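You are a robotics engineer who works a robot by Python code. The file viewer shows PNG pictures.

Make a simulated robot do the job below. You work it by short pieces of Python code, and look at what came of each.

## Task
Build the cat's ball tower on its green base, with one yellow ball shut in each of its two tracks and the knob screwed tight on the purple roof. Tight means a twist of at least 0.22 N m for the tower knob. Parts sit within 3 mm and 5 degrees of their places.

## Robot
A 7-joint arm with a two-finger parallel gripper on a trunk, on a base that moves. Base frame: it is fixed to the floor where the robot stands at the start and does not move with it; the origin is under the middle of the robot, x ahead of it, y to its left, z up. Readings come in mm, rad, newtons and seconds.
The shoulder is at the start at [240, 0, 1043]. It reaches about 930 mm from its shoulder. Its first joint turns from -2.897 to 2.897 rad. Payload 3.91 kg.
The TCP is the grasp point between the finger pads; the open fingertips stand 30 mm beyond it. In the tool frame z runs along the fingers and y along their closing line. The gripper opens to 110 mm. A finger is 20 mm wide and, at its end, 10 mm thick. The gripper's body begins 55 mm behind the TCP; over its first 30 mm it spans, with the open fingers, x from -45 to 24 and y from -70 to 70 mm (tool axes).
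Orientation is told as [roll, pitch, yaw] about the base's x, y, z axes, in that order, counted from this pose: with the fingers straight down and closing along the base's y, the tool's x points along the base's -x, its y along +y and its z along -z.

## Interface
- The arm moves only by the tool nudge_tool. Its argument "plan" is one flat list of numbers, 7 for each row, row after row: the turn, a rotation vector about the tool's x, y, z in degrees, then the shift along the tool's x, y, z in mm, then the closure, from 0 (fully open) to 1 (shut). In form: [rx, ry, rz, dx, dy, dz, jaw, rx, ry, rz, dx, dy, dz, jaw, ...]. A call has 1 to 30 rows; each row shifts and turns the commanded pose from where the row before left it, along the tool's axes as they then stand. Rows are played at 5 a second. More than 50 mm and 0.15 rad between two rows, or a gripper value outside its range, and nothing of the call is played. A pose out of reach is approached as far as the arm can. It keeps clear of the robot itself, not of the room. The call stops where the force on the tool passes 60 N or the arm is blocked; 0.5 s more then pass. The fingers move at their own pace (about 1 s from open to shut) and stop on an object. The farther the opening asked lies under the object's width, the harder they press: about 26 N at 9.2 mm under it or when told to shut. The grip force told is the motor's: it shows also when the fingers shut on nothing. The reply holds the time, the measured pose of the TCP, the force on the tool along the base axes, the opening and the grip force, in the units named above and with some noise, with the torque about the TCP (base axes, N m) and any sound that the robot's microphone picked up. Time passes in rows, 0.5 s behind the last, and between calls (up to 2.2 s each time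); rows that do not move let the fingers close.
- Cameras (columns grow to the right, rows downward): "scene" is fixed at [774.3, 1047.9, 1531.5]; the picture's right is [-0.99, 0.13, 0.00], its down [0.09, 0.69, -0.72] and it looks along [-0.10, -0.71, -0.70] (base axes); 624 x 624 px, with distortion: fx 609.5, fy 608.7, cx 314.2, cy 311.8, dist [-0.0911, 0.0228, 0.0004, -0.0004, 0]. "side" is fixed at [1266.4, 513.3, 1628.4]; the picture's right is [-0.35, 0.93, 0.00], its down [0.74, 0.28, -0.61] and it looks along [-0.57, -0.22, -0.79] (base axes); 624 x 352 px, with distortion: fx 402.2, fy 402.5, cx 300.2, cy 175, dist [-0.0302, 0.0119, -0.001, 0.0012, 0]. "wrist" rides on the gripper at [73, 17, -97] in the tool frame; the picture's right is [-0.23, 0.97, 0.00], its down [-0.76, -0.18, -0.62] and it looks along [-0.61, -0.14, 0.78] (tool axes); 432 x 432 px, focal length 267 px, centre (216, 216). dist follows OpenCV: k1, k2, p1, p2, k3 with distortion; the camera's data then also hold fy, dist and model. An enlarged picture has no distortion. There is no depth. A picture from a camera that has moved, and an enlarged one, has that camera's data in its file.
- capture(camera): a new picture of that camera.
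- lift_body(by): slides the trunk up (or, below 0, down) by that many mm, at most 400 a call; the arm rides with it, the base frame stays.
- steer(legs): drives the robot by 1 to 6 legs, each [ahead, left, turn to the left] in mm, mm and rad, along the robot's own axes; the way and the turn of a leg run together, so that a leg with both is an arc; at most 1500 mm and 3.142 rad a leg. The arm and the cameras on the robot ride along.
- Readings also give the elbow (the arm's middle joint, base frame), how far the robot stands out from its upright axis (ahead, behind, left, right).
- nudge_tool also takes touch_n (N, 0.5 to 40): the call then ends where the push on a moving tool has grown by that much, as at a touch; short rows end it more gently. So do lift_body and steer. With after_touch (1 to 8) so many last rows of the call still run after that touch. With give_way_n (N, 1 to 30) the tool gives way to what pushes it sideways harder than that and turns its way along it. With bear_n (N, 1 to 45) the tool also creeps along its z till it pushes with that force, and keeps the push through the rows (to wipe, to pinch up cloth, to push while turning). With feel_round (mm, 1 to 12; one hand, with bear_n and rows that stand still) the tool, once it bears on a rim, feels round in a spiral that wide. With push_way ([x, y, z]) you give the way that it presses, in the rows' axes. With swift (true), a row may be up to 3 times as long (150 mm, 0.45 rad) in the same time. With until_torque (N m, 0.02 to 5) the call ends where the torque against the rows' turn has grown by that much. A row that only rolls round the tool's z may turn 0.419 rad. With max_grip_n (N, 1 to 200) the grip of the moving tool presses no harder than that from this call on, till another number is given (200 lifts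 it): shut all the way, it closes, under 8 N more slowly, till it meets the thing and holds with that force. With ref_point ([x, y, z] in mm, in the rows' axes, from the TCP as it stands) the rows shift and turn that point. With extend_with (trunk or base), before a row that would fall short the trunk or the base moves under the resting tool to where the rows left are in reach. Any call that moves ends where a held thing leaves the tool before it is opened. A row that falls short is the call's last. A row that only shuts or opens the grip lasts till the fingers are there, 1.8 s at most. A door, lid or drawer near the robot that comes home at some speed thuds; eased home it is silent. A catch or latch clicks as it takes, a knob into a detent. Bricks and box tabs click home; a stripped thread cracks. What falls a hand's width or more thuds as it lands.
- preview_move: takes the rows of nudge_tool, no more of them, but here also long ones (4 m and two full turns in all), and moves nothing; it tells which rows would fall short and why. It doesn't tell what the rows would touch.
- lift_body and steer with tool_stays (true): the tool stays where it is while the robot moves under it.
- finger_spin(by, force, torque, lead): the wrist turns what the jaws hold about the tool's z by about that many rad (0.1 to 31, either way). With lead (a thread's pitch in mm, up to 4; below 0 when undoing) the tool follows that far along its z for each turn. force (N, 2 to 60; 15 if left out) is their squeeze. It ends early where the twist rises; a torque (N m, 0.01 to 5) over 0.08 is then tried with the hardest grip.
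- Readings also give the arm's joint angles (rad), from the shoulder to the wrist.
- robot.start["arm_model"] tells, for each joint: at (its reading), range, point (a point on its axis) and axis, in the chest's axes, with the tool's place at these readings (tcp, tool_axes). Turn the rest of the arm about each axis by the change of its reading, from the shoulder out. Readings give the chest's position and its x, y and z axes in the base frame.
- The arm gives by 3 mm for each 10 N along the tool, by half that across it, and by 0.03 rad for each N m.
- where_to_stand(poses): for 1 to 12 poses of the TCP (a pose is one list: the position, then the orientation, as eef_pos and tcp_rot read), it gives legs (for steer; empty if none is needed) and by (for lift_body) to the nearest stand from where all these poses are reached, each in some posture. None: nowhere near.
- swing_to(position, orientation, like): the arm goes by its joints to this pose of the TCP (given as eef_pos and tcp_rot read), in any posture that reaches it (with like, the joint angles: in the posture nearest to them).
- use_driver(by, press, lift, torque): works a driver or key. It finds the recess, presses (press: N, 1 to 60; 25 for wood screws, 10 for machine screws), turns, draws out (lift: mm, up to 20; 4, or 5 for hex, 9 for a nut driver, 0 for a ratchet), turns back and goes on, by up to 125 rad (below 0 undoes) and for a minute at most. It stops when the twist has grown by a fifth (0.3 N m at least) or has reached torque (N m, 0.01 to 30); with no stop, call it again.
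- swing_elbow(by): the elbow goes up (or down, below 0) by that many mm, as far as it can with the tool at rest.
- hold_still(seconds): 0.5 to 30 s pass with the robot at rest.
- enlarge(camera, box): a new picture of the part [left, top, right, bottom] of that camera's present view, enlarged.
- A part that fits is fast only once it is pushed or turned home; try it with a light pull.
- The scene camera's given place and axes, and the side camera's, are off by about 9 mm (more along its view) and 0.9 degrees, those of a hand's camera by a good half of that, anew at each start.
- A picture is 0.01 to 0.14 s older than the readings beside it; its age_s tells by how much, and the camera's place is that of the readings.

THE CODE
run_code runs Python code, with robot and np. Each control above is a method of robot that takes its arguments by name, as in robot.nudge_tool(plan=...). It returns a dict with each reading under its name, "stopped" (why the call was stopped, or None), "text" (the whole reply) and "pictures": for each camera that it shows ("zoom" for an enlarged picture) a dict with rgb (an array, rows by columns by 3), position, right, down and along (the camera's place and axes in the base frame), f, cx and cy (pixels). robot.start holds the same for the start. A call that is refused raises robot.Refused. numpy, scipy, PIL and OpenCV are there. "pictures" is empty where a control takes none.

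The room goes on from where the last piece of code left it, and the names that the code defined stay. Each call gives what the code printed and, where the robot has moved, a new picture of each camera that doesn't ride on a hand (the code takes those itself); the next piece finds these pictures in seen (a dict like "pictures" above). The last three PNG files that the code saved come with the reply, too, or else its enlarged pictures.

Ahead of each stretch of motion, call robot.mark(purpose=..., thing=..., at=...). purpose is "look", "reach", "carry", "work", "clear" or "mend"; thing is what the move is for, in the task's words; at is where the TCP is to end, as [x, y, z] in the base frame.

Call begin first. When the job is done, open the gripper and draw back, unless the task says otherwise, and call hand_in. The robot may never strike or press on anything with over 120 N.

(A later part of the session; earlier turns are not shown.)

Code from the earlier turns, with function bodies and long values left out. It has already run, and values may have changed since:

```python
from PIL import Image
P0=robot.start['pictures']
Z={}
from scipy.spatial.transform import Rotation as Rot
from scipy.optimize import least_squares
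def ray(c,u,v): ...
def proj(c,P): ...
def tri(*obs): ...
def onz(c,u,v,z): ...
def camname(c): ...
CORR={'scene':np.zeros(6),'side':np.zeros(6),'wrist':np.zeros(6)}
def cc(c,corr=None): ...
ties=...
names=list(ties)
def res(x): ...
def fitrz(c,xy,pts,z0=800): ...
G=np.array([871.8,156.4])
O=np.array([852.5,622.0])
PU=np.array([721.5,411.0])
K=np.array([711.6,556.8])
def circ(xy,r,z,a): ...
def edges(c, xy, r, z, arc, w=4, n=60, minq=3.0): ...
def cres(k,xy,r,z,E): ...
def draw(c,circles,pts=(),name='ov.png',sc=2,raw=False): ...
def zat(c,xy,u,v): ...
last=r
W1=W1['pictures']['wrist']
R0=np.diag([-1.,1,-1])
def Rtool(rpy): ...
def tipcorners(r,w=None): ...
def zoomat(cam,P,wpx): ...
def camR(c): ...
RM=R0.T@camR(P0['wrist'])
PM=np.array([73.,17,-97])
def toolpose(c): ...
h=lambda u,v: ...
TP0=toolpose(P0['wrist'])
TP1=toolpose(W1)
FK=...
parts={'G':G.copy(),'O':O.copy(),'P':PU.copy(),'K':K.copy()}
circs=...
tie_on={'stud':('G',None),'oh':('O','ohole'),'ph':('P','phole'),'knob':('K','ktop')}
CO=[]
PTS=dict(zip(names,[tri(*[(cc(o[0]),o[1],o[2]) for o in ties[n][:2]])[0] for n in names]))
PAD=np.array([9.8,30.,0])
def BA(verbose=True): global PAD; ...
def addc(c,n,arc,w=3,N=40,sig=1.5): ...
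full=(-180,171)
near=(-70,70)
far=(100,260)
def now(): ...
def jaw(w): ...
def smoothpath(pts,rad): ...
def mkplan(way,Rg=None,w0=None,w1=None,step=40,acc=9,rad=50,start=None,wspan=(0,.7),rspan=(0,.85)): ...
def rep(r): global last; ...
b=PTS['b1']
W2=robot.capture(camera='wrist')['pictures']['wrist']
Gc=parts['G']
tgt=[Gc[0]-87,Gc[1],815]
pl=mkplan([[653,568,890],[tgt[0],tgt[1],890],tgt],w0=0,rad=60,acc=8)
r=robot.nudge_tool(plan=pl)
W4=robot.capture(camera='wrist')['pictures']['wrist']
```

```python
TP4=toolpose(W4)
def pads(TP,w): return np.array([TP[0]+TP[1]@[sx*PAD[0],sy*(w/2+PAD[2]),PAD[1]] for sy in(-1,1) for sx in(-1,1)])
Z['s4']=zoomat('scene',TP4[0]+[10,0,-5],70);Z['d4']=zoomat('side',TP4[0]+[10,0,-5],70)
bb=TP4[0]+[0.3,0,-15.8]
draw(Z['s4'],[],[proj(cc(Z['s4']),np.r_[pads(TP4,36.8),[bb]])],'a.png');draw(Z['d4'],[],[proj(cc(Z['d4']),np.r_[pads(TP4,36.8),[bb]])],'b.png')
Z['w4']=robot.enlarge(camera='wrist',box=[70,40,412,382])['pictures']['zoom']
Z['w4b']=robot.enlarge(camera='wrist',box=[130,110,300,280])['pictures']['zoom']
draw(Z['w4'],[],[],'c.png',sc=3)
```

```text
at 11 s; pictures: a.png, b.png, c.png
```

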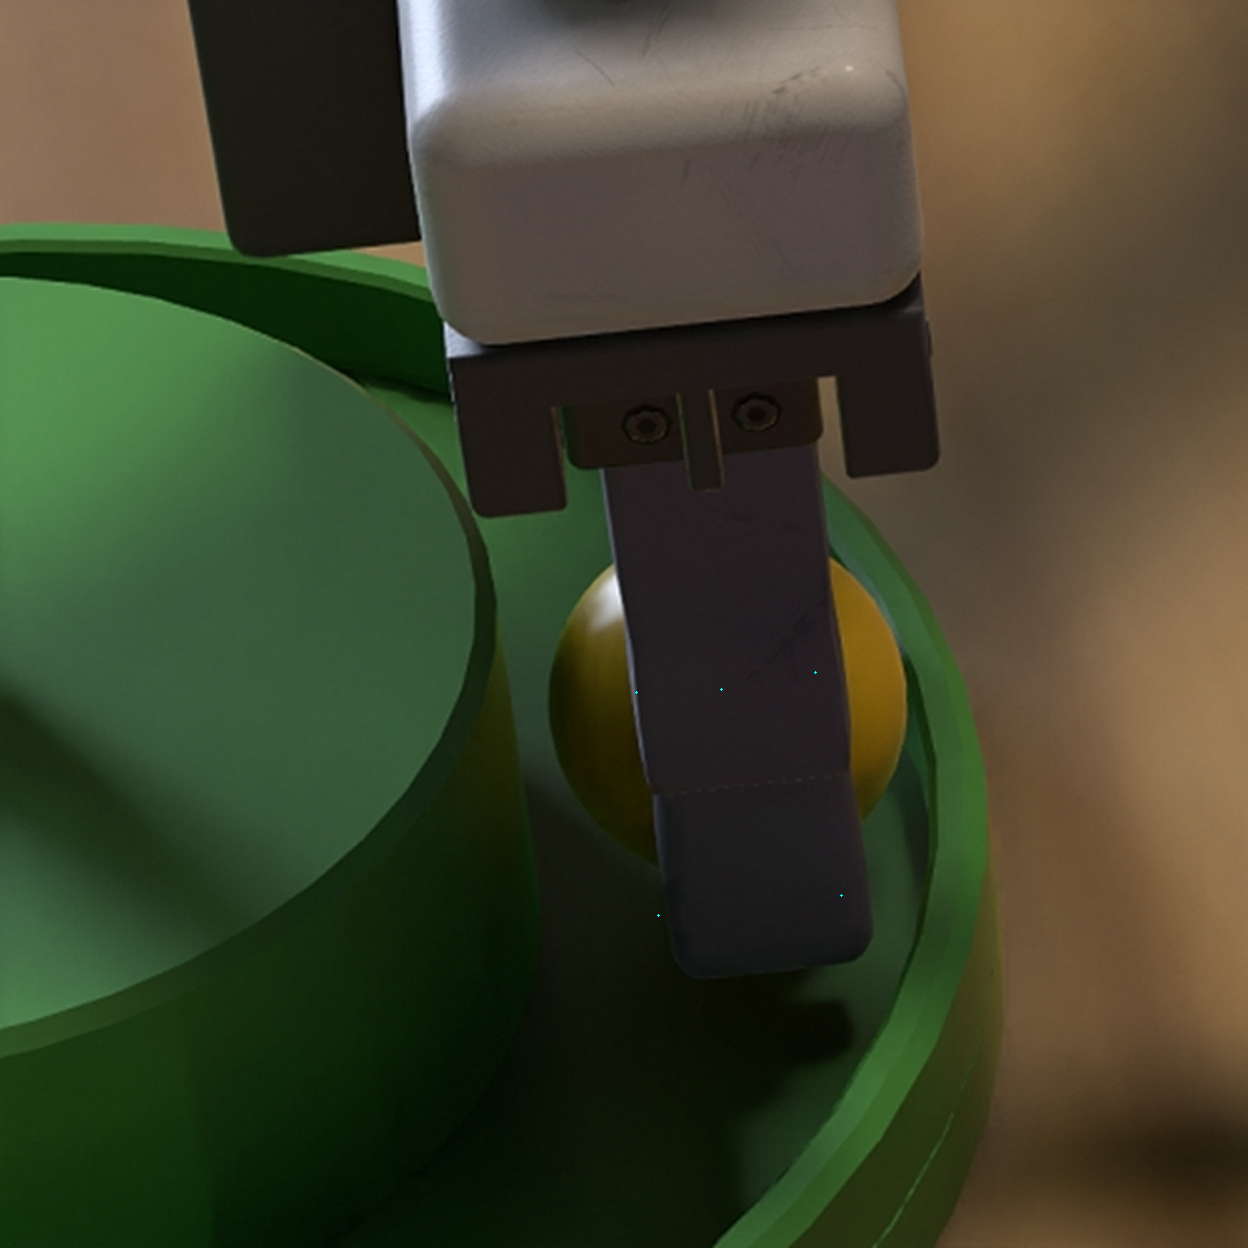

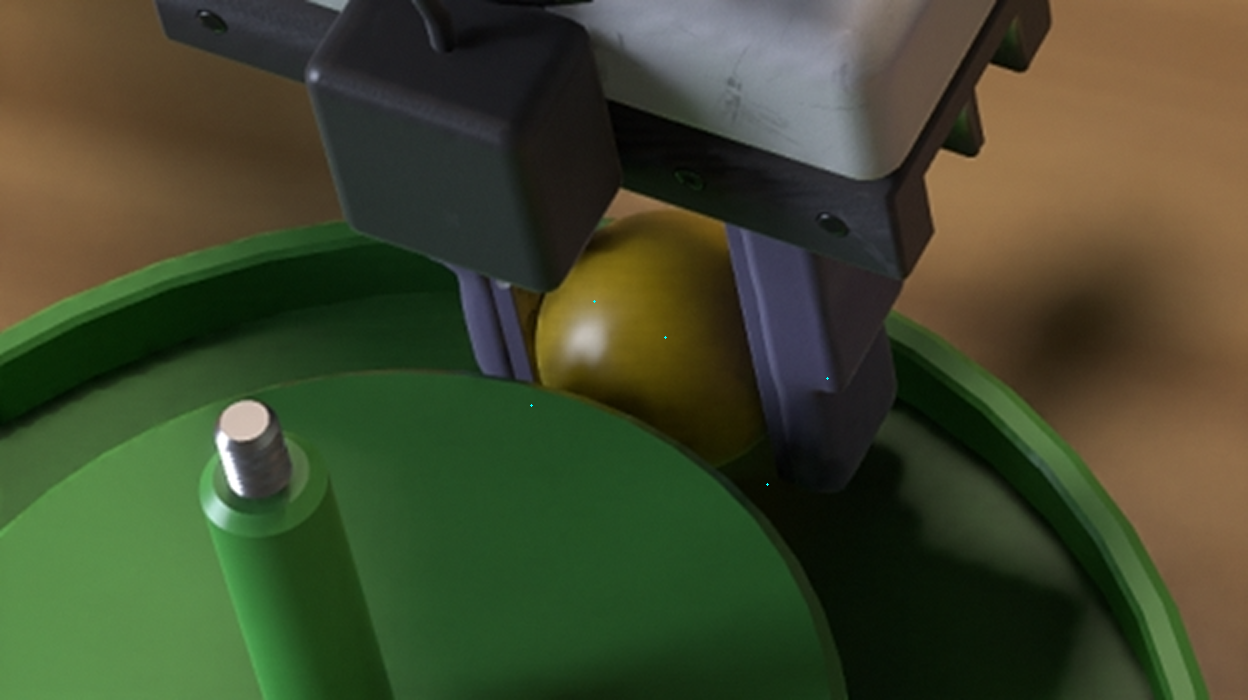

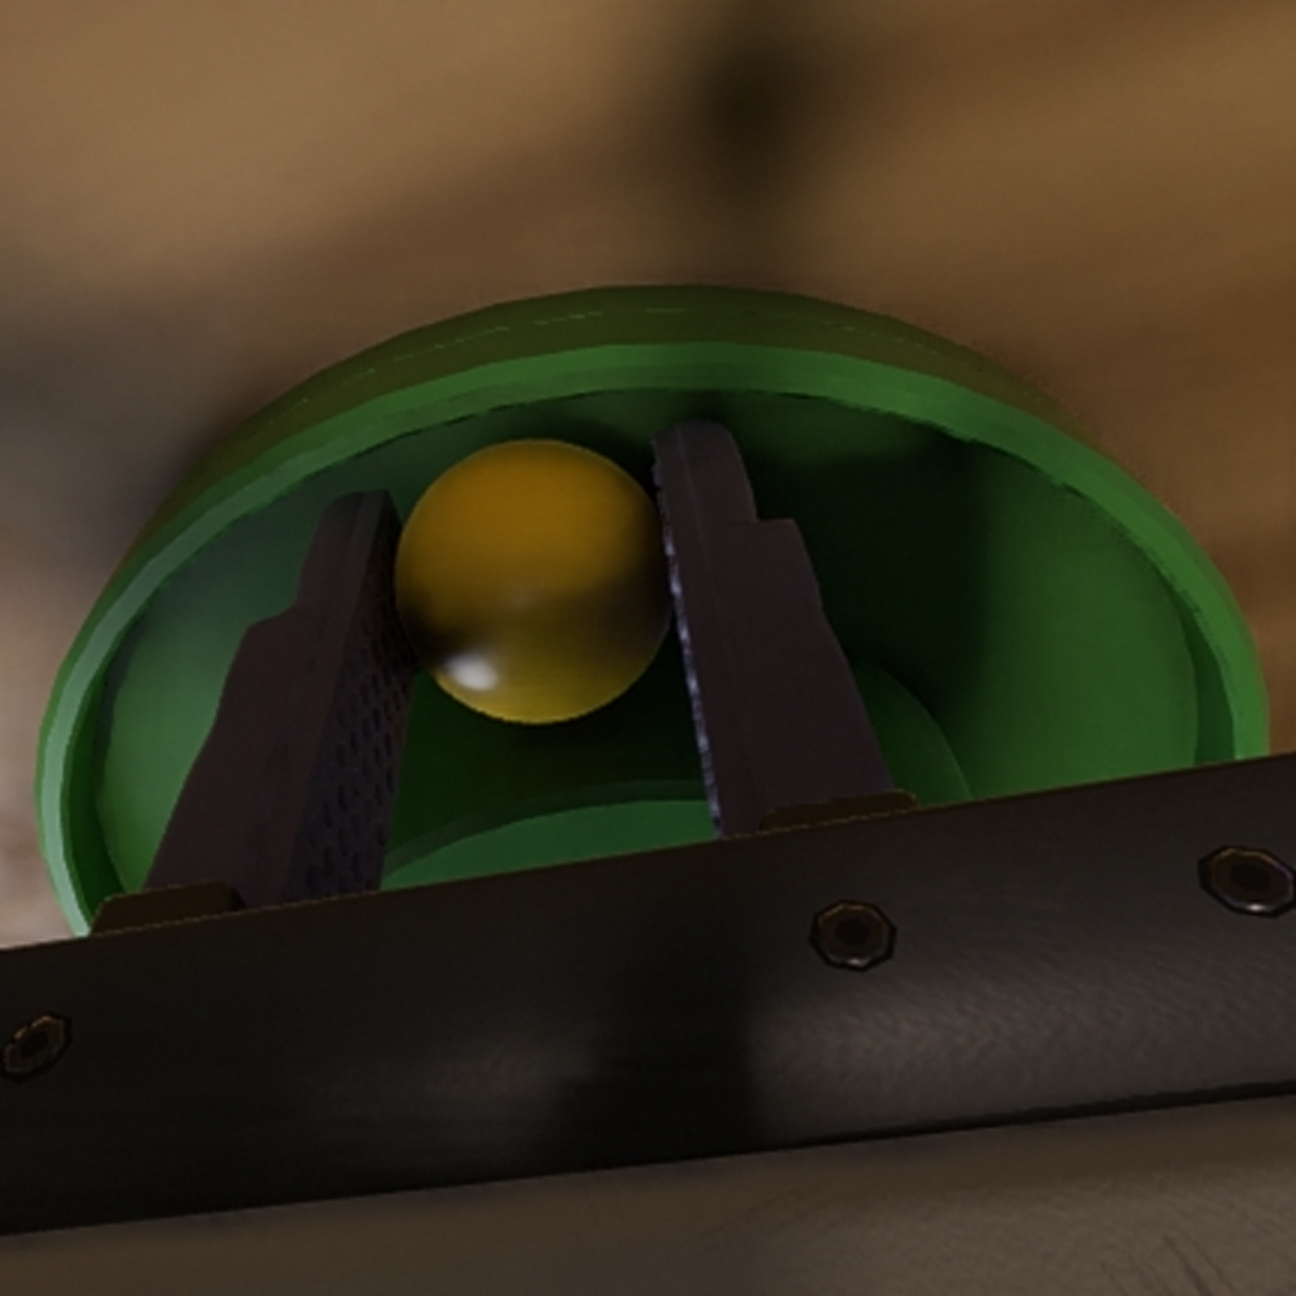

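```python
def sph(c,pts):
    D=np.array([ray(c,u,v)[1] for u,v in pts]);n=np.linalg.lstsq(D,np.ones(len(D)),rcond=None)[0];ang=np.arccos(1/np.linalg.norm(n))
    return tuple(proj(c,np.array(c['position'])+n*500)[0]),ang
h3=lambda u,v:((u+.5)/3-.5,(v+.5)/3-.5)
a_=sph(Z['s4'],[h(*p) for p in[(548,705),(907,705),(615,565),(831,557),(655,863),(863,820)]])
b_=sph(Z['d4'],[h(*p) for p in[(536,345),(665,209),(720,466),(765,433),(598,230)]])
c_=sph(Z['w4'],[h3(*p) for p in[(395,580),(535,438),(537,724),(435,680),(636,482),(640,678)]])
print(a_,b_,c_)
ties['hb']=[(Z['s4'],*a_[0],1),(Z['d4'],*b_[0],1),(Z['w4'],*c_[0],.5)]
BA(False)
circs['ghub'][1:]=[63.7,814.5];circs['grim'][1:]=[113.3,783.];circs['ohub'][1:]=[54,817];circs['orim'][1:]=[103.5,785]
for it in range(2):
    CO[:]=[o for o in CO if o[1] not in('grim','ghub','ohub')]
    addc(Z['sg'],'ghub',(-60,75),w=2.5);addc(Z['sg'],'ghub',(135,225),w=2.5,N=24);addc(Z['w4'],'ghub',(-2,14),w=3,N=8)
    addc(Z['sg'],'grim',(-60,60),w=2.5);addc(Z['w4'],'grim',(-45,45),w=3);addc(Z['dg'],'grim',(-60,60),w=2)
    addc(Z['so'],'ohub',(-70,70),w=2.5)
    s=BA(it==1)
for kk,n in(('sg','a.png'),('w4','b.png')):
    draw(Z[kk],[(parts[v[0]],v[1],v[2]) for v in circs.values()],[E for c,_,E,_ in CO if c is Z[kk]],n)
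r=robot.nudge_tool(plan=[0,0,0,-.3,0,3,1]*2+[0,0,0,0,0,1.2,1]*6,touch_n=2.5);rep(r)
```

```text
((np.float64(363.6250854369406), np.float64(351.19310134069997)), np.float64(0.016297738997519094)) ((np.float64(334.85605764741695), np.float64(170.48564341731853)), np.float64(0.018329703030453514)) ((np.float64(178.50634202161842), np.float64(193.98486299927782)), np.float64(0.13835148457343466))
Traceback (most recent call last):
  File "code17", line 11, in <module>
    BA(False)
    ~~^^^^^^^
  File "code13", line 30, in BA
    x0=np.concatenate([CORR['scene'],CORR['side'],CORR['wrist'],PAD]+[PTS[n] for n in tn]+[parts[n] for n in pn]+[circs[n][1:] for n in cn])
                                                                      ~~~^^^
KeyError: 'hb'
at 11 s; pictures: none, as the robot has not moved
```

```python
PTS['hb']=bb.copy()
BA(False)
circs['ghub'][1:]=[63.7,814.5];circs['grim'][1:]=[113.3,783.];circs['ohub'][1:]=[54,817];circs['orim'][1:]=[103.5,785]
for it in range(2):
    CO[:]=[o for o in CO if o[1] not in('grim','ghub','ohub')]
    addc(Z['sg'],'ghub',(-60,75),w=2.5);addc(Z['sg'],'ghub',(135,225),w=2.5,N=24);addc(Z['w4'],'ghub',(-2,14),w=3,N=8)
    addc(Z['sg'],'grim',(-60,60),w=2.5);addc(Z['w4'],'grim',(-45,45),w=3);addc(Z['dg'],'grim',(-60,60),w=2)
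    addc(Z['so'],'ohub',(-70,70),w=2.5)
    s=BA(it==1)
for kk,n in(('sg','a.png'),('w4','b.png')):
    draw(Z[kk],[(parts[v[0]],v[1],v[2]) for v in circs.values()],[E for c,_,E,_ in CO if c is Z[kk]],n)
r=robot.nudge_tool(plan=[0,0,0,-.3,0,3,1]*2+[0,0,0,0,0,1.2,1]*6,touch_n=2.5);rep(r)
```

```text
cost 45.61555801656223 767 {'scene': array([-0.81,  0.52, -0.99, -0.41, -0.1 ,  1.24]), 'side': array([-2.96, -4.01, -3.06,  0.16, -0.33, -0.36]), 'wrist': array([ 2.32,  1.31, -1.51,  0.07,  0.25, -0.13])} [ 9.76 30.02  0.67]
stud [874.51 152.55 899.07] [0.45 0.38 0.63]
oh [855.33 621.17 836.73] [0.52 0.54 0.76]
ph [723.93 409.17 792.29] [0.35 0.38 0.62]
knob [714.21 556.   794.7 ] [0.36 0.34 0.64]
b1 [653.67 567.67 789.3 ] [0.35 0.28 0.65]
ring [639.58 646.03 772.44] [0.37 0.36 0.71]
b2 [961.45 399.69 784.71] [0.84 2.09 2.47]
bc1 [573.59 684.49 767.69] [0.77 0.68 1.2 ]
bc2 [643.58 292.67 767.67] [1.26 1.23 1.21]
bc3 [1013.95  359.33  767.72] [0.88 1.41 1.23]
tc1 [ 615.94 -161.76  758.32] [3.23 5.25 3.9 ]
tc2 [1147.72  -97.57  758.34] [2.14 4.14 3.9 ]
hb [785.94 152.15 796.67] [0.45 0.3  0.75]
G [874.56 152.55] [0.43 0.36]
O [855.34 621.15] [0.51 0.53]
P [723.93 409.15] [0.32 0.36]
K [714.27 556.01] [0.34 0.32]
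{'ghub': array([ 63.75, 816.31]), 'gfoot': array([ 65.3, 770.5]), 'grim': array([114.17, 783.74]), 'ohub': array([ 53.93, 816.77]), 'ohole': array([  8.54, 836.74]), 'oboss': array([ 17.1, 834.6]), 'orim': array([103.5, 785. ]), 'pdisc': array([ 94.61, 771.36]), 'phole': array([ 19.48, 792.32]), 'ktop': array([ 14.03, 794.69]), 'kfl': array([ 25.8, 770.6])}
[('scene', 'ohole', 0.1), ('side', 'ohole', 0.18), ('scene', 'pdisc', 0.22), ('scene', 'phole', 0.37), ('side', 'pdisc', 0.28), ('side', 'phole', 0.09), ('scene', 'pdisc', 0.98), ('scene', 'phole', 0.37), ('side', 'phole', 0.1), ('wrist', 'phole', 0.23), ('wrist', 'pdisc', 0.78), ('scene', 'ktop', 0.08), ('side', 'ktop', 0.2), ('wrist', 'ktop', 0.6), ('scene', 'ghub', 0.13), ('scene', 'ghub', 0.08), ('wrist', 'ghub', 0.2), ('scene', 'grim', 0.34), ('wrist', 'grim', 1.48), ('side', 'grim', 0.23), ('scene', 'ohub', 0.1)]
stop: stopped in row 4: the force on the tool changed by as much as was asked; the commanded pose now lies on the row's line, as far along as the tool got | t 12.2 pos [785.01 152.11 807.24] eef [785.3, 154.0, 807.6] rot deg [ 0.19  0.32 -0.17] F [-0.2, -0.4, -0.4] T [0.03, 0.0, 0.0] w 36.8 g 13.1
    {'joint angles': [1.356, 1.499, -1.616, 2.196, -1.649, 1.576, -2.297], 'elbow': [520.9, -89.3, 1012.9], "joints allow a turn about the tool's z of": [5.236, -0.698], 'trunk travel left (down, up)': [-555.0, 127.0], 'stopped in row 4': "the force on the tool changed by as much as was asked; the commanded pose now lies on the row's line, as far along as the tool got"}
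at 12 s; pictures: scene, side, a.png, b.png
```

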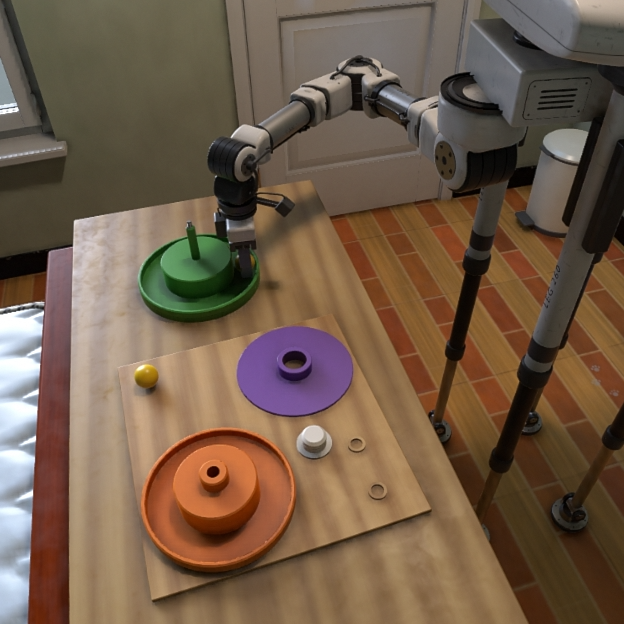

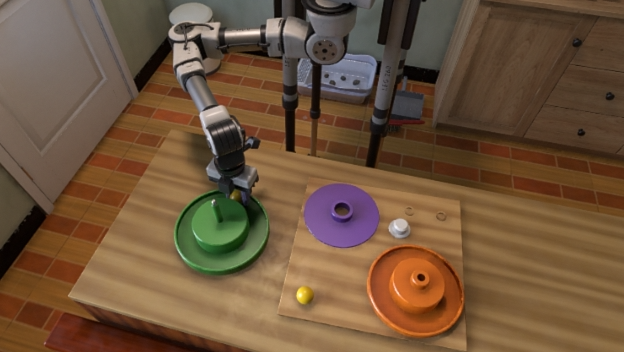

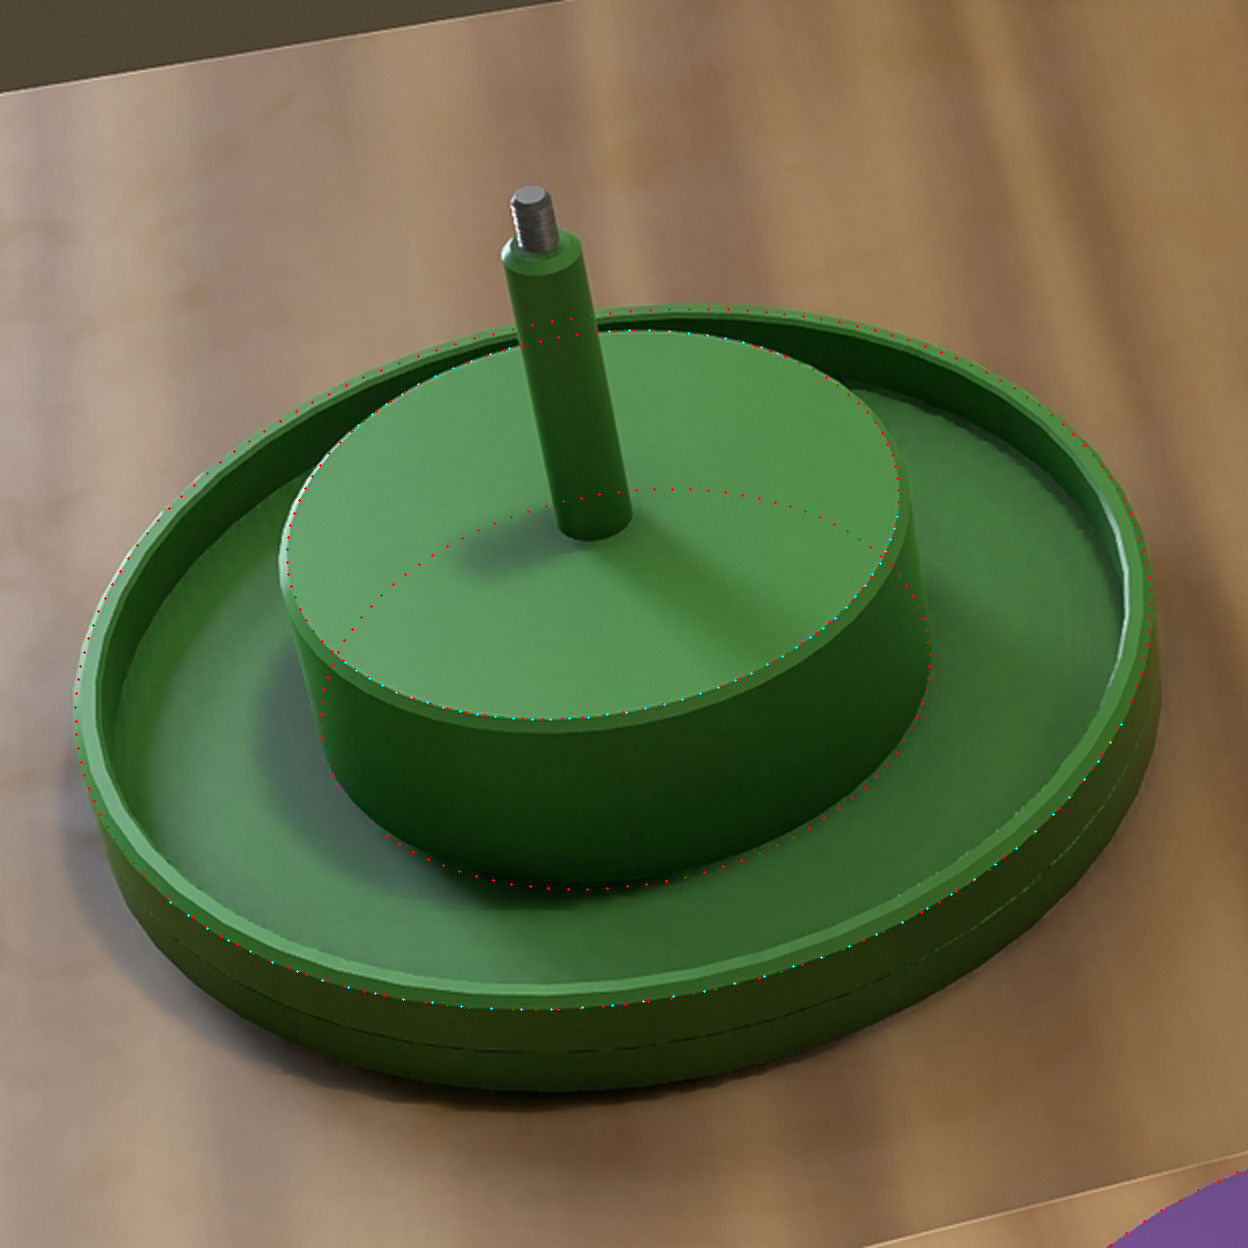

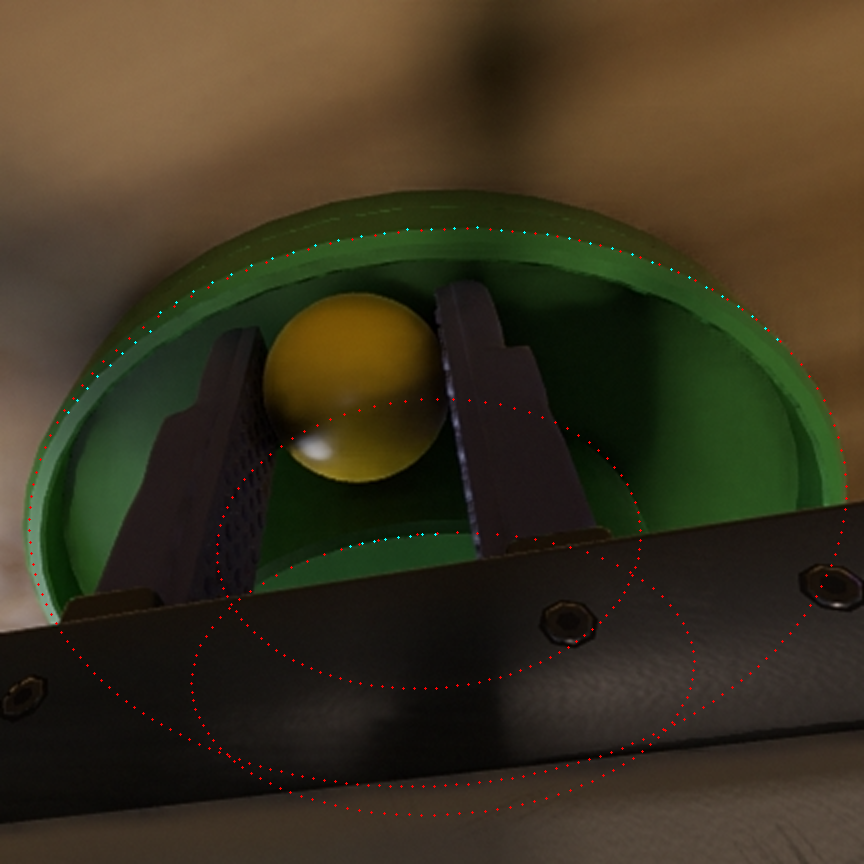

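```python
robot.mark(purpose='clear',thing='yellow ball',at=[785,152,807])
r=robot.nudge_tool(plan=[0,0,0,0,0,0,jaw(50)]);rep(r)
Oc=parts['O'];tgt=[Oc[0],Oc[1]-.7,853.5]
pl=mkplan([[785,152,915],[tgt[0],tgt[1],925],tgt],w0=50,w1=62,rad=[45,50],acc=8,wspan=(.15,.7))
print(len(pl)//7,robot.preview_move(plan=pl)['text'])
robot.mark(purpose='reach',thing='orange track',at=[float(Oc[0]),float(Oc[1]),850.])
r=robot.nudge_tool(plan=pl);rep(r)
W5=robot.capture(camera='wrist')['pictures']['wrist'];TP5=toolpose(W5)
Z['w5']=robot.enlarge(camera='wrist',box=[100,70,330,300])['pictures']['zoom']
draw(Z['w5'],[(parts[v[0]],v[1],v[2]) for v in circs.values()]+[(Oc,18.5,816.8)],[],'a.png')
Z['d5']=zoomat('side',TP5[0]+[0,0,-15],70)
draw(Z['d5'],[(Oc,8.5,836.7)],[proj(cc(Z['d5']),pads(TP5,r['gripper_width']))],'b.png')
```

```text
stop: None | t 13.0 pos [785.01 152.11 807.24] eef [785.3, 154.0, 807.6] rot deg [ 0.19  0.32 -0.17] F [0.0, 0.1, -0.8] T [-0.03, 0.0, 0.01] w 50.6 g 0.0
    {'mean force': [0.33, -0.26, 0.07], 'joint angles': [1.356, 1.499, -1.616, 2.196, -1.649, 1.576, -2.297], 'elbow': [520.9, -89.3, 1012.9], "joints allow a turn about the tool's z of": [5.236, -0.698], 'trunk travel left (down, up)': [-555.0, 127.0]}
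20 every row is in reach
stop: None | t 17.5 pos [854.96 619.04 853.69] eef [854.7, 620.7, 854.6] rot deg [-0.01 -0.07 -0.19] F [-0.2, 1.1, -0.2] T [0.0, 0.01, 0.02] w 60.7 g 0.2
    {'joint angles': [0.047, 1.66, -1.62, 1.477, -1.478, 1.529, -1.71], 'elbow': [767.2, 269.1, 1069.8], "joints allow a turn about the tool's z of": [4.712, -1.222], 'trunk travel left (down, up)': [-555.0, 127.0]}
at 17 s; pictures: scene, side, a.png, b.png
```

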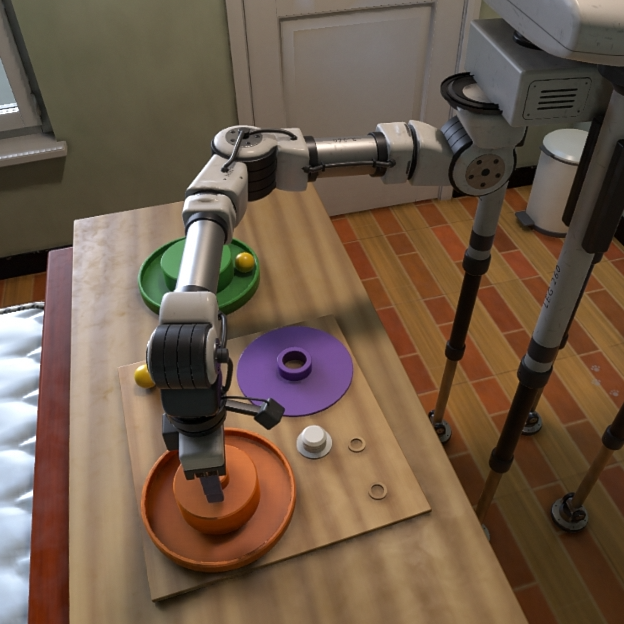

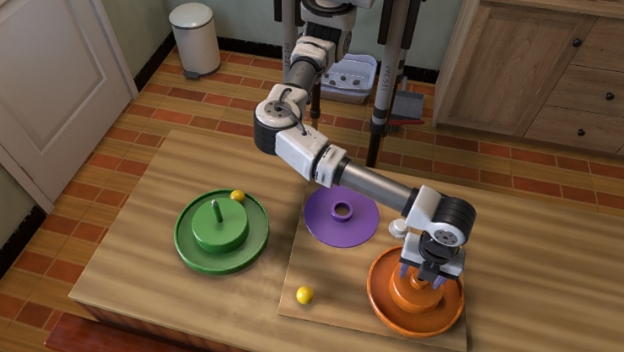

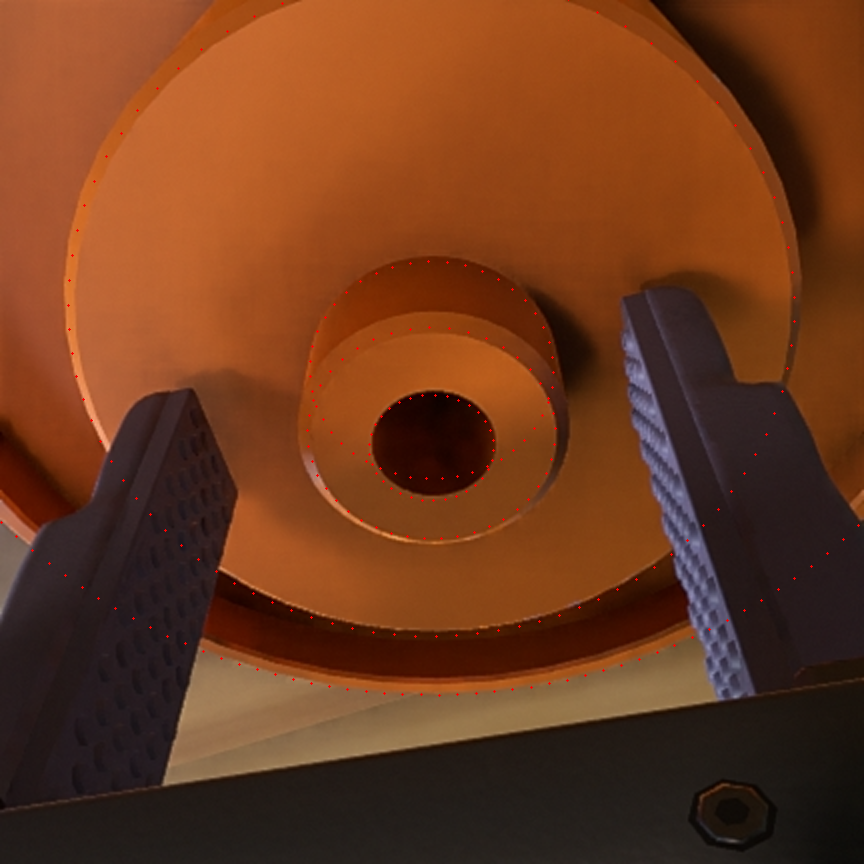

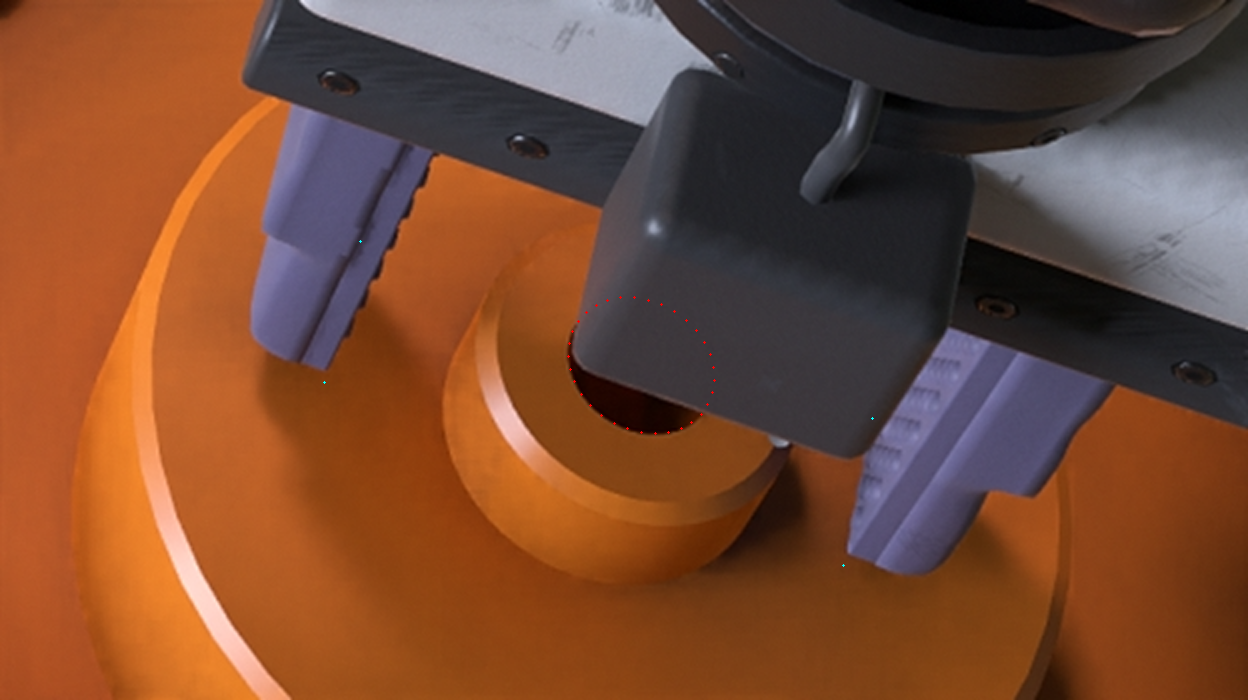

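```python
FK+=[(Z['d5'],*h(326,371),TP5,-1,-1,60.7,2),(Z['d5'],*h(847,553),TP5,-1,1,60.7,2),
     (Z['w5'],*h(190,388),TP5,1,-1,60.7,1.2),(Z['w5'],*h(238,493),TP5,-1,-1,60.7,1.2),(Z['w5'],*h(622,297),TP5,1,1,60.7,1.2)]
addc(Z['w5'],'ohole',full,N=20,w=3);addc(Z['w5'],'ohub',(-85,-35),N=12,w=3.5);addc(Z['w5'],'ohub',(40,85),N=12,w=3.5);addc(Z['w5'],'ohub',(145,215),N=16,w=3.5)
s=BA()
Oc=parts['O'];p,R=now();d=R.T@(np.array([Oc[0],Oc[1],circs['ohub'][2]+32.5])-p);print(d)
r=robot.nudge_tool(plan=[0,0,0,*map(float,d),jaw(52), 0,0,0,0,0,0,1],max_grip_n=200);rep(r)
Z['w6']=robot.enlarge(camera='wrist',box=[100,60,330,290])['pictures']['zoom'];TP6=toolpose(Z['w6'])
draw(Z['w6'],[(parts[v[0]],v[1],v[2]) for v in circs.values()],[],'a.png')
```

```text
cost 66.80555105269818 837 {'scene': array([-1.04,  1.03, -1.66, -0.39, -0.09,  1.19]), 'side': array([-4.75, -1.54, -3.59,  0.28, -0.24, -0.38]), 'wrist': array([ 2.22,  1.45, -1.59,  0.1 ,  0.28, -0.08])} [ 9.69 30.02  0.78]
stud [874.98 152.43 898.65] [0.33 0.35 0.57]
oh [855.55 621.17 835.56] [0.29 0.21 0.55]
ph [724.05 409.15 791.79] [0.27 0.35 0.58]
knob [714.33 556.13 794.26] [0.26 0.27 0.62]
b1 [653.77 567.73 789.09] [0.31 0.25 0.61]
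ring [639.68 646.27 772.23] [0.32 0.31 0.67]
b2 [961.89 399.56 783.82] [0.74 2.05 2.44]
bc1 [573.61 684.85 767.46] [0.73 0.65 1.18]
bc2 [643.64 292.69 767.44] [1.28 1.22 1.2 ]
bc3 [1014.26  359.79  767.49] [0.74 1.3  1.21]
tc1 [ 616.31 -161.56  758.51] [3.17 5.06 3.71]
tc2 [1148.14  -96.71  758.52] [1.98 3.99 3.71]
hb [786.28 152.06 796.3 ] [0.36 0.27 0.64]
G [874.97 152.46] [0.3  0.32]
O [855.55 621.16] [0.25 0.16]
P [724.04 409.12] [0.23 0.32]
K [714.39 556.14] [0.22 0.24]
{'ghub': array([ 63.8 , 815.91]), 'gfoot': array([ 65.3, 770.5]), 'grim': array([114.43, 783.48]), 'ohub': array([ 53.92, 815.52]), 'ohole': array([  8.53, 835.56]), 'oboss': array([ 17.1, 834.6]), 'orim': array([103.5, 785. ]), 'pdisc': array([ 94.71, 770.87]), 'phole': array([ 19.51, 791.82]), 'ktop': array([ 14.06, 794.26]), 'kfl': array([ 25.8, 770.6])}
[('scene', 'ohole', 0.27), ('side', 'ohole', 0.12), ('scene', 'pdisc', 0.24), ('scene', 'phole', 0.4), ('side', 'pdisc', 0.29), ('side', 'phole', 0.1), ('scene', 'pdisc', 0.98), ('scene', 'phole', 0.4), ('side', 'phole', 0.08), ('wrist', 'phole', 0.23), ('wrist', 'pdisc', 0.8), ('scene', 'ktop', 0.16), ('side', 'ktop', 0.29), ('wrist', 'ktop', 0.63), ('scene', 'ghub', 0.16), ('scene', 'ghub', 0.11), ('wrist', 'ghub', 0.36), ('scene', 'grim', 0.29), ('wrist', 'grim', 1.46), ('side', 'grim', 0.23), ('scene', 'ohub', 0.14), ('wrist', 'ohole', 0.62), ('wrist', 'ohub', 0.22), ('wrist', 'ohub', 3.04), ('wrist', 'ohub', 0.33)]
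[-0.57  2.12  5.67]
stop: None | t 18.3 pos [857.27 620.94 850.37] eef [856.9, 622.0, 849.1] rot deg [ 0.06  0.01 -0.36] F [0.4, 0.4, -0.5] T [-0.09, -0.09, -0.02] w 37.2 g 26.0
    {'joint angles': [0.04, 1.651, -1.627, 1.466, -1.484, 1.524, -1.714], 'elbow': [770.7, 272.8, 1065.3], "joints allow a turn about the tool's z of": [4.712, -1.222], 'trunk travel left (down, up)': [-555.0, 127.0]}
at 18 s; pictures: scene, side, a.png
```

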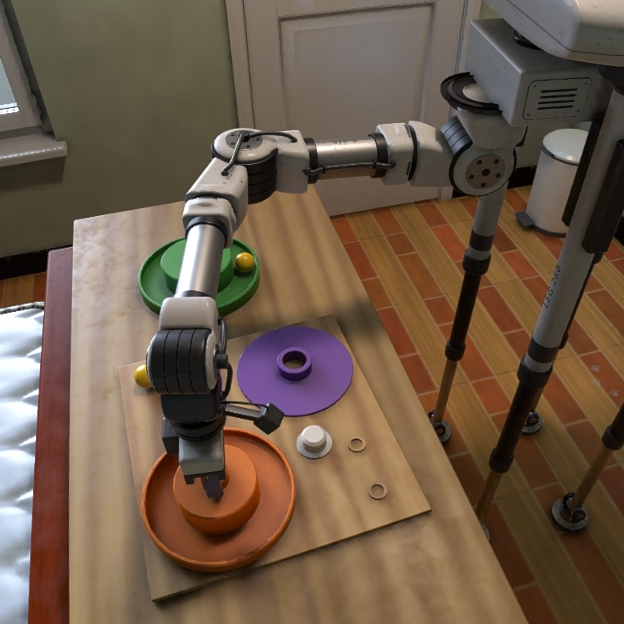

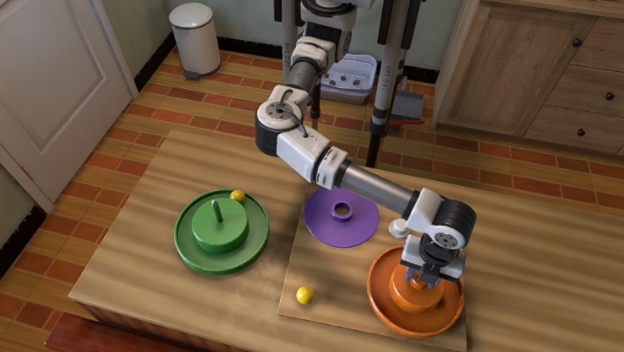

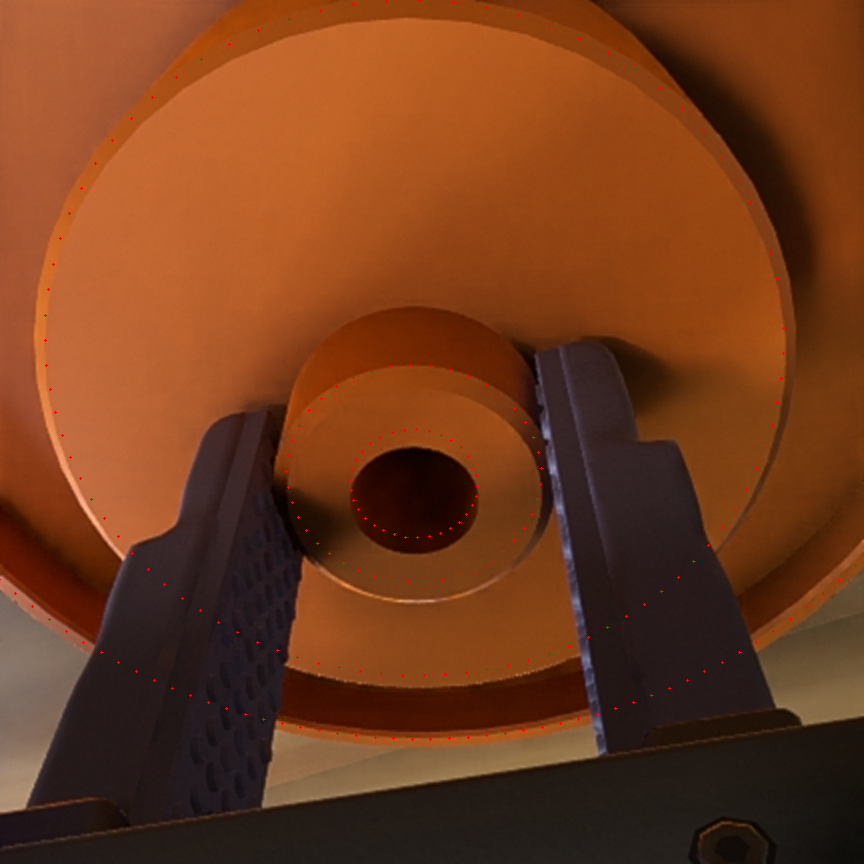

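```python
Z['w6b']=robot.enlarge(camera='wrist',box=[100,60,330,290])['pictures']['zoom'];TP6b=toolpose(Z['w6b']);print(TP6[0],TP6b[0],Z['w6']['age_s'],Z['w6b']['age_s'])
draw(Z['w6b'],[(parts[v[0]],v[1],v[2]) for v in circs.values()],[],'a.png')
Z['so2']=robot.enlarge(camera='scene',box=[130,415,305,590])['pictures']['zoom']
draw(Z['so2'],[(parts[v[0]],v[1],v[2]) for v in circs.values()],[proj(cc(Z['so2']),pads(TP6b,37.2))],'b.png')
Z['d6']=zoomat('side',TP5[0]+[0,0,-15],70)
draw(Z['d6'],[(Oc,8.5,835.56)],[proj(cc(Z['d6']),pads(TP6b,37.2))],'c.png')
```

```text
[857.27 620.94 850.37] [857.27 620.94 850.37] 0.023 0.023
at 18 s; pictures: a.png, b.png, c.png
```

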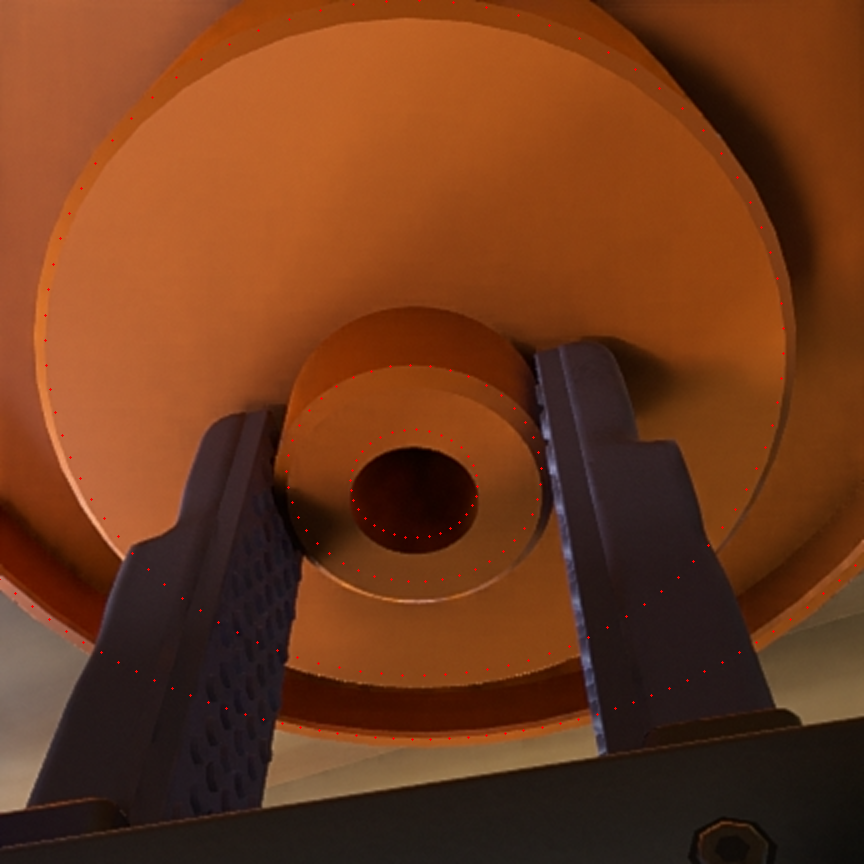

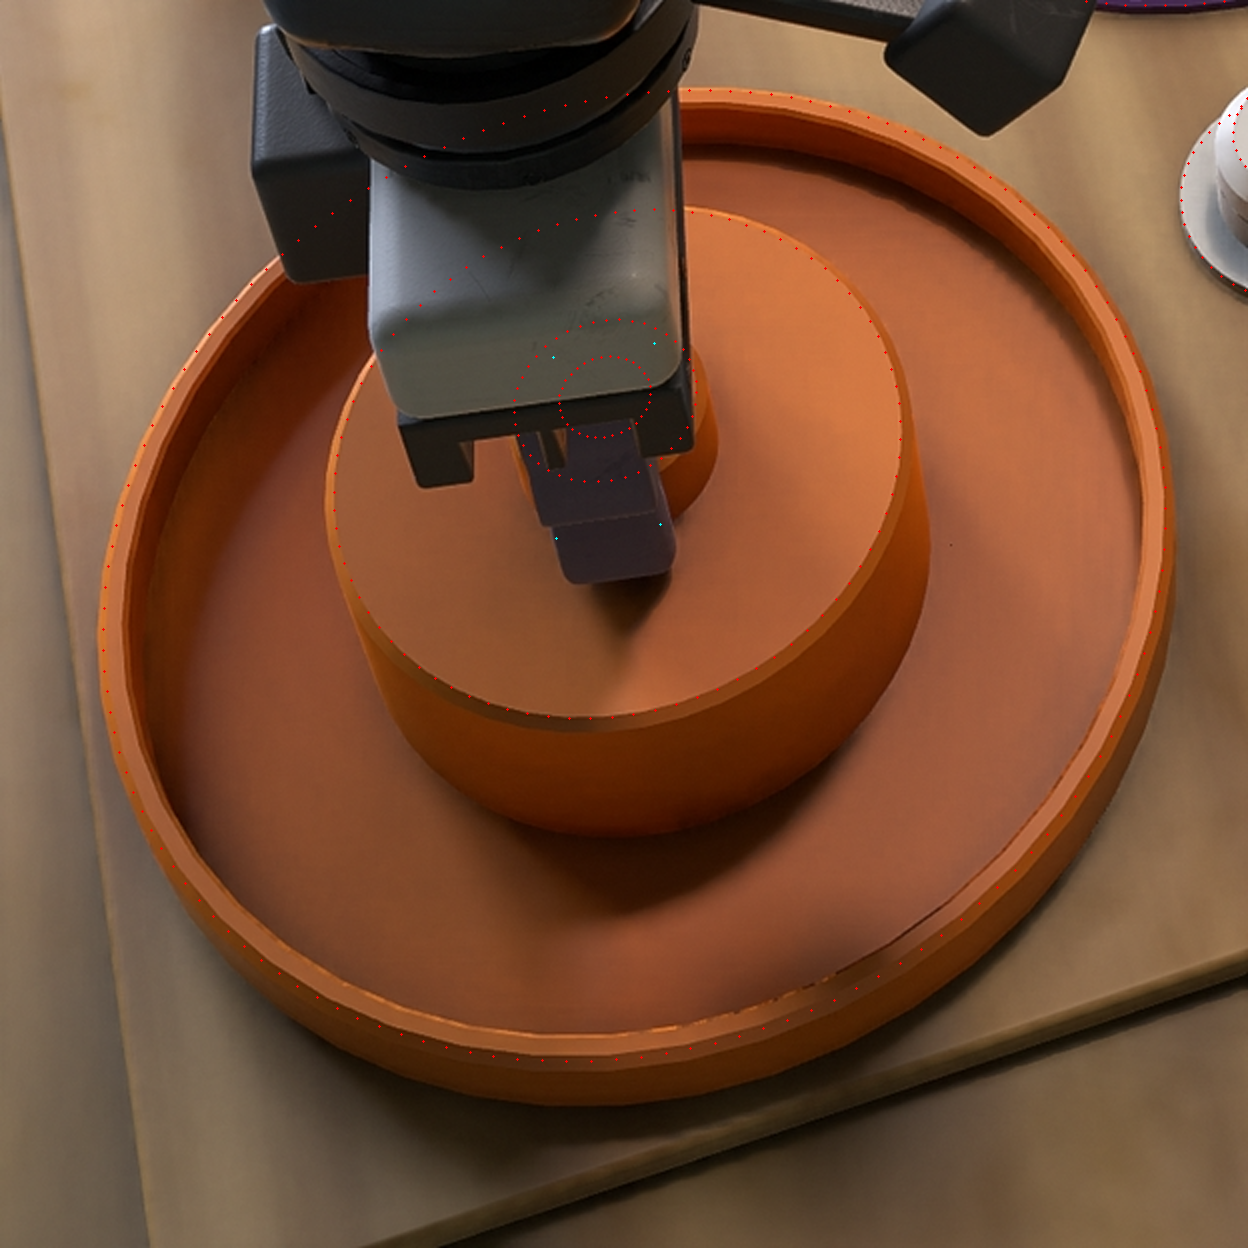

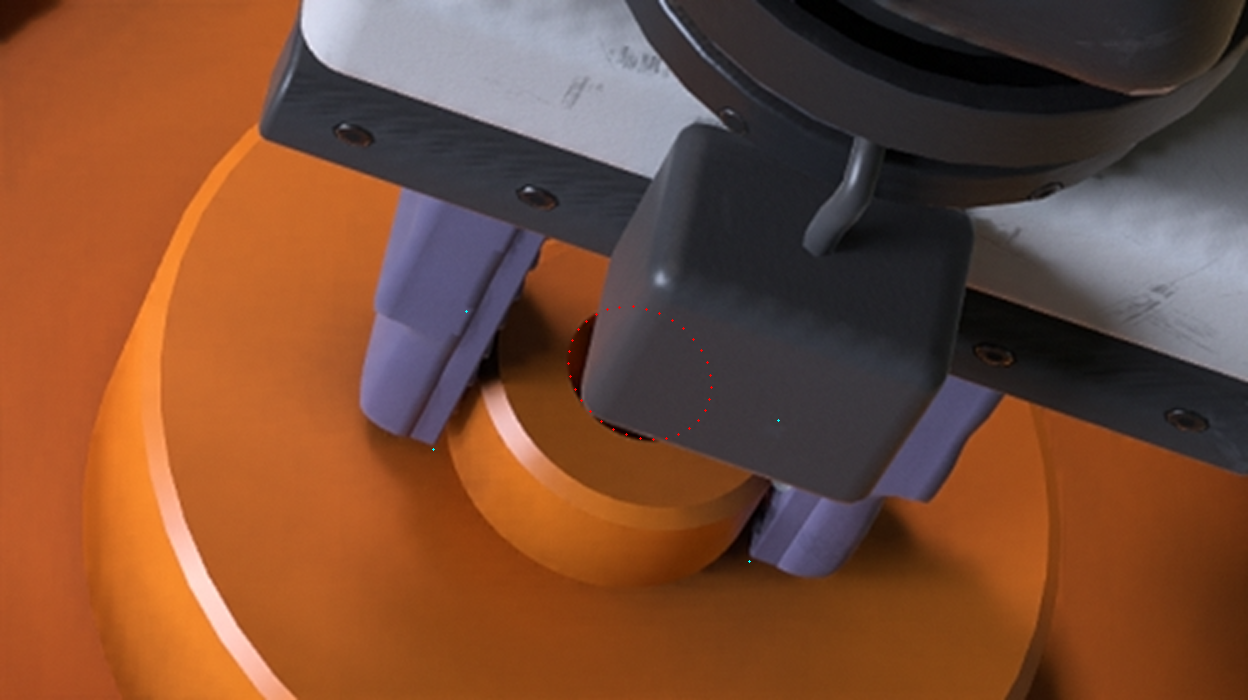

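```python
CMD=[np.array([855.5,621.0,848.3]),Rot.from_rotvec(np.radians([0,-.07,-.22])).as_matrix()@R0]
def adv(pl):
    for row in np.array(pl).reshape(-1,7):
        CMD[0]=CMD[0]+CMD[1]@row[3:6];CMD[1]=CMD[1]@Rot.from_rotvec(np.radians(row[:3])).as_matrix()
def go(way,w0,w1=None,kw={},Rg=None,**k):
    pl=mkplan(way,Rg=CMD[1] if Rg is None else Rg,w0=w0,w1=w1,start=tuple(CMD),**k)
    t=robot.preview_move(plan=pl)['text'];print(len(pl)//7,t);assert 'every row is in reach' in t
    r=robot.nudge_tool(plan=pl,**kw);adv(pl);rep(r);print('    cmd',CMD[0]);return r
Gc=parts['G']
robot.mark(purpose='carry',thing='orange track',at=[float(Gc[0]),float(Gc[1]),897.])
r=go([[855.5,621,945],[868,320,1018],[Gc[0],Gc[1],1018],[Gc[0],Gc[1],989]],0,rad=[60,80,40],acc=6,step=36)
Z['s7']=zoomat('scene',[*Gc,915],170);Z['d7']=zoomat('side',[*Gc,915],230)
Z['w7']=robot.enlarge(camera='wrist',box=[100,60,330,290])['pictures']['zoom']
dz=989-848.3
ocs=lambda xy,dz:[(xy,104.2,782.5+dz),(xy,104.2,767.5+dz),(xy,53.92,815.52+dz),(xy,8.53,835.56+dz)]
draw(Z['s7'],ocs(Gc,dz),[],'a.png');draw(Z['d7'],ocs(Gc,dz),[],'b.png')
Image.fromarray(np.hstack([Z['w6']['rgb'],Z['w7']['rgb']])).save('c.png')
```

```text
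21 every row is in reach
stop: None | t 22.8 pos [877.11 153.71 988.43] eef [877.4, 155.1, 987.1] rot deg [ 0.04 -0.11 -0.28] F [-0.7, 0.5, -1.8] T [0.0, 0.02, 0.01] w 37.2 g 25.2
    {'joint angles': [1.138, 1.798, -1.353, 1.806, -1.295, 1.723, -2.423], 'elbow': [588.3, -51.7, 1127.3], "joints allow a turn about the tool's z of": [5.585, -0.524], 'trunk travel left (down, up)': [-555.0, 127.0]}
    cmd [874.97 152.46 989.  ]
at 23 s; pictures: scene, side, a.png, b.png, c.png
```

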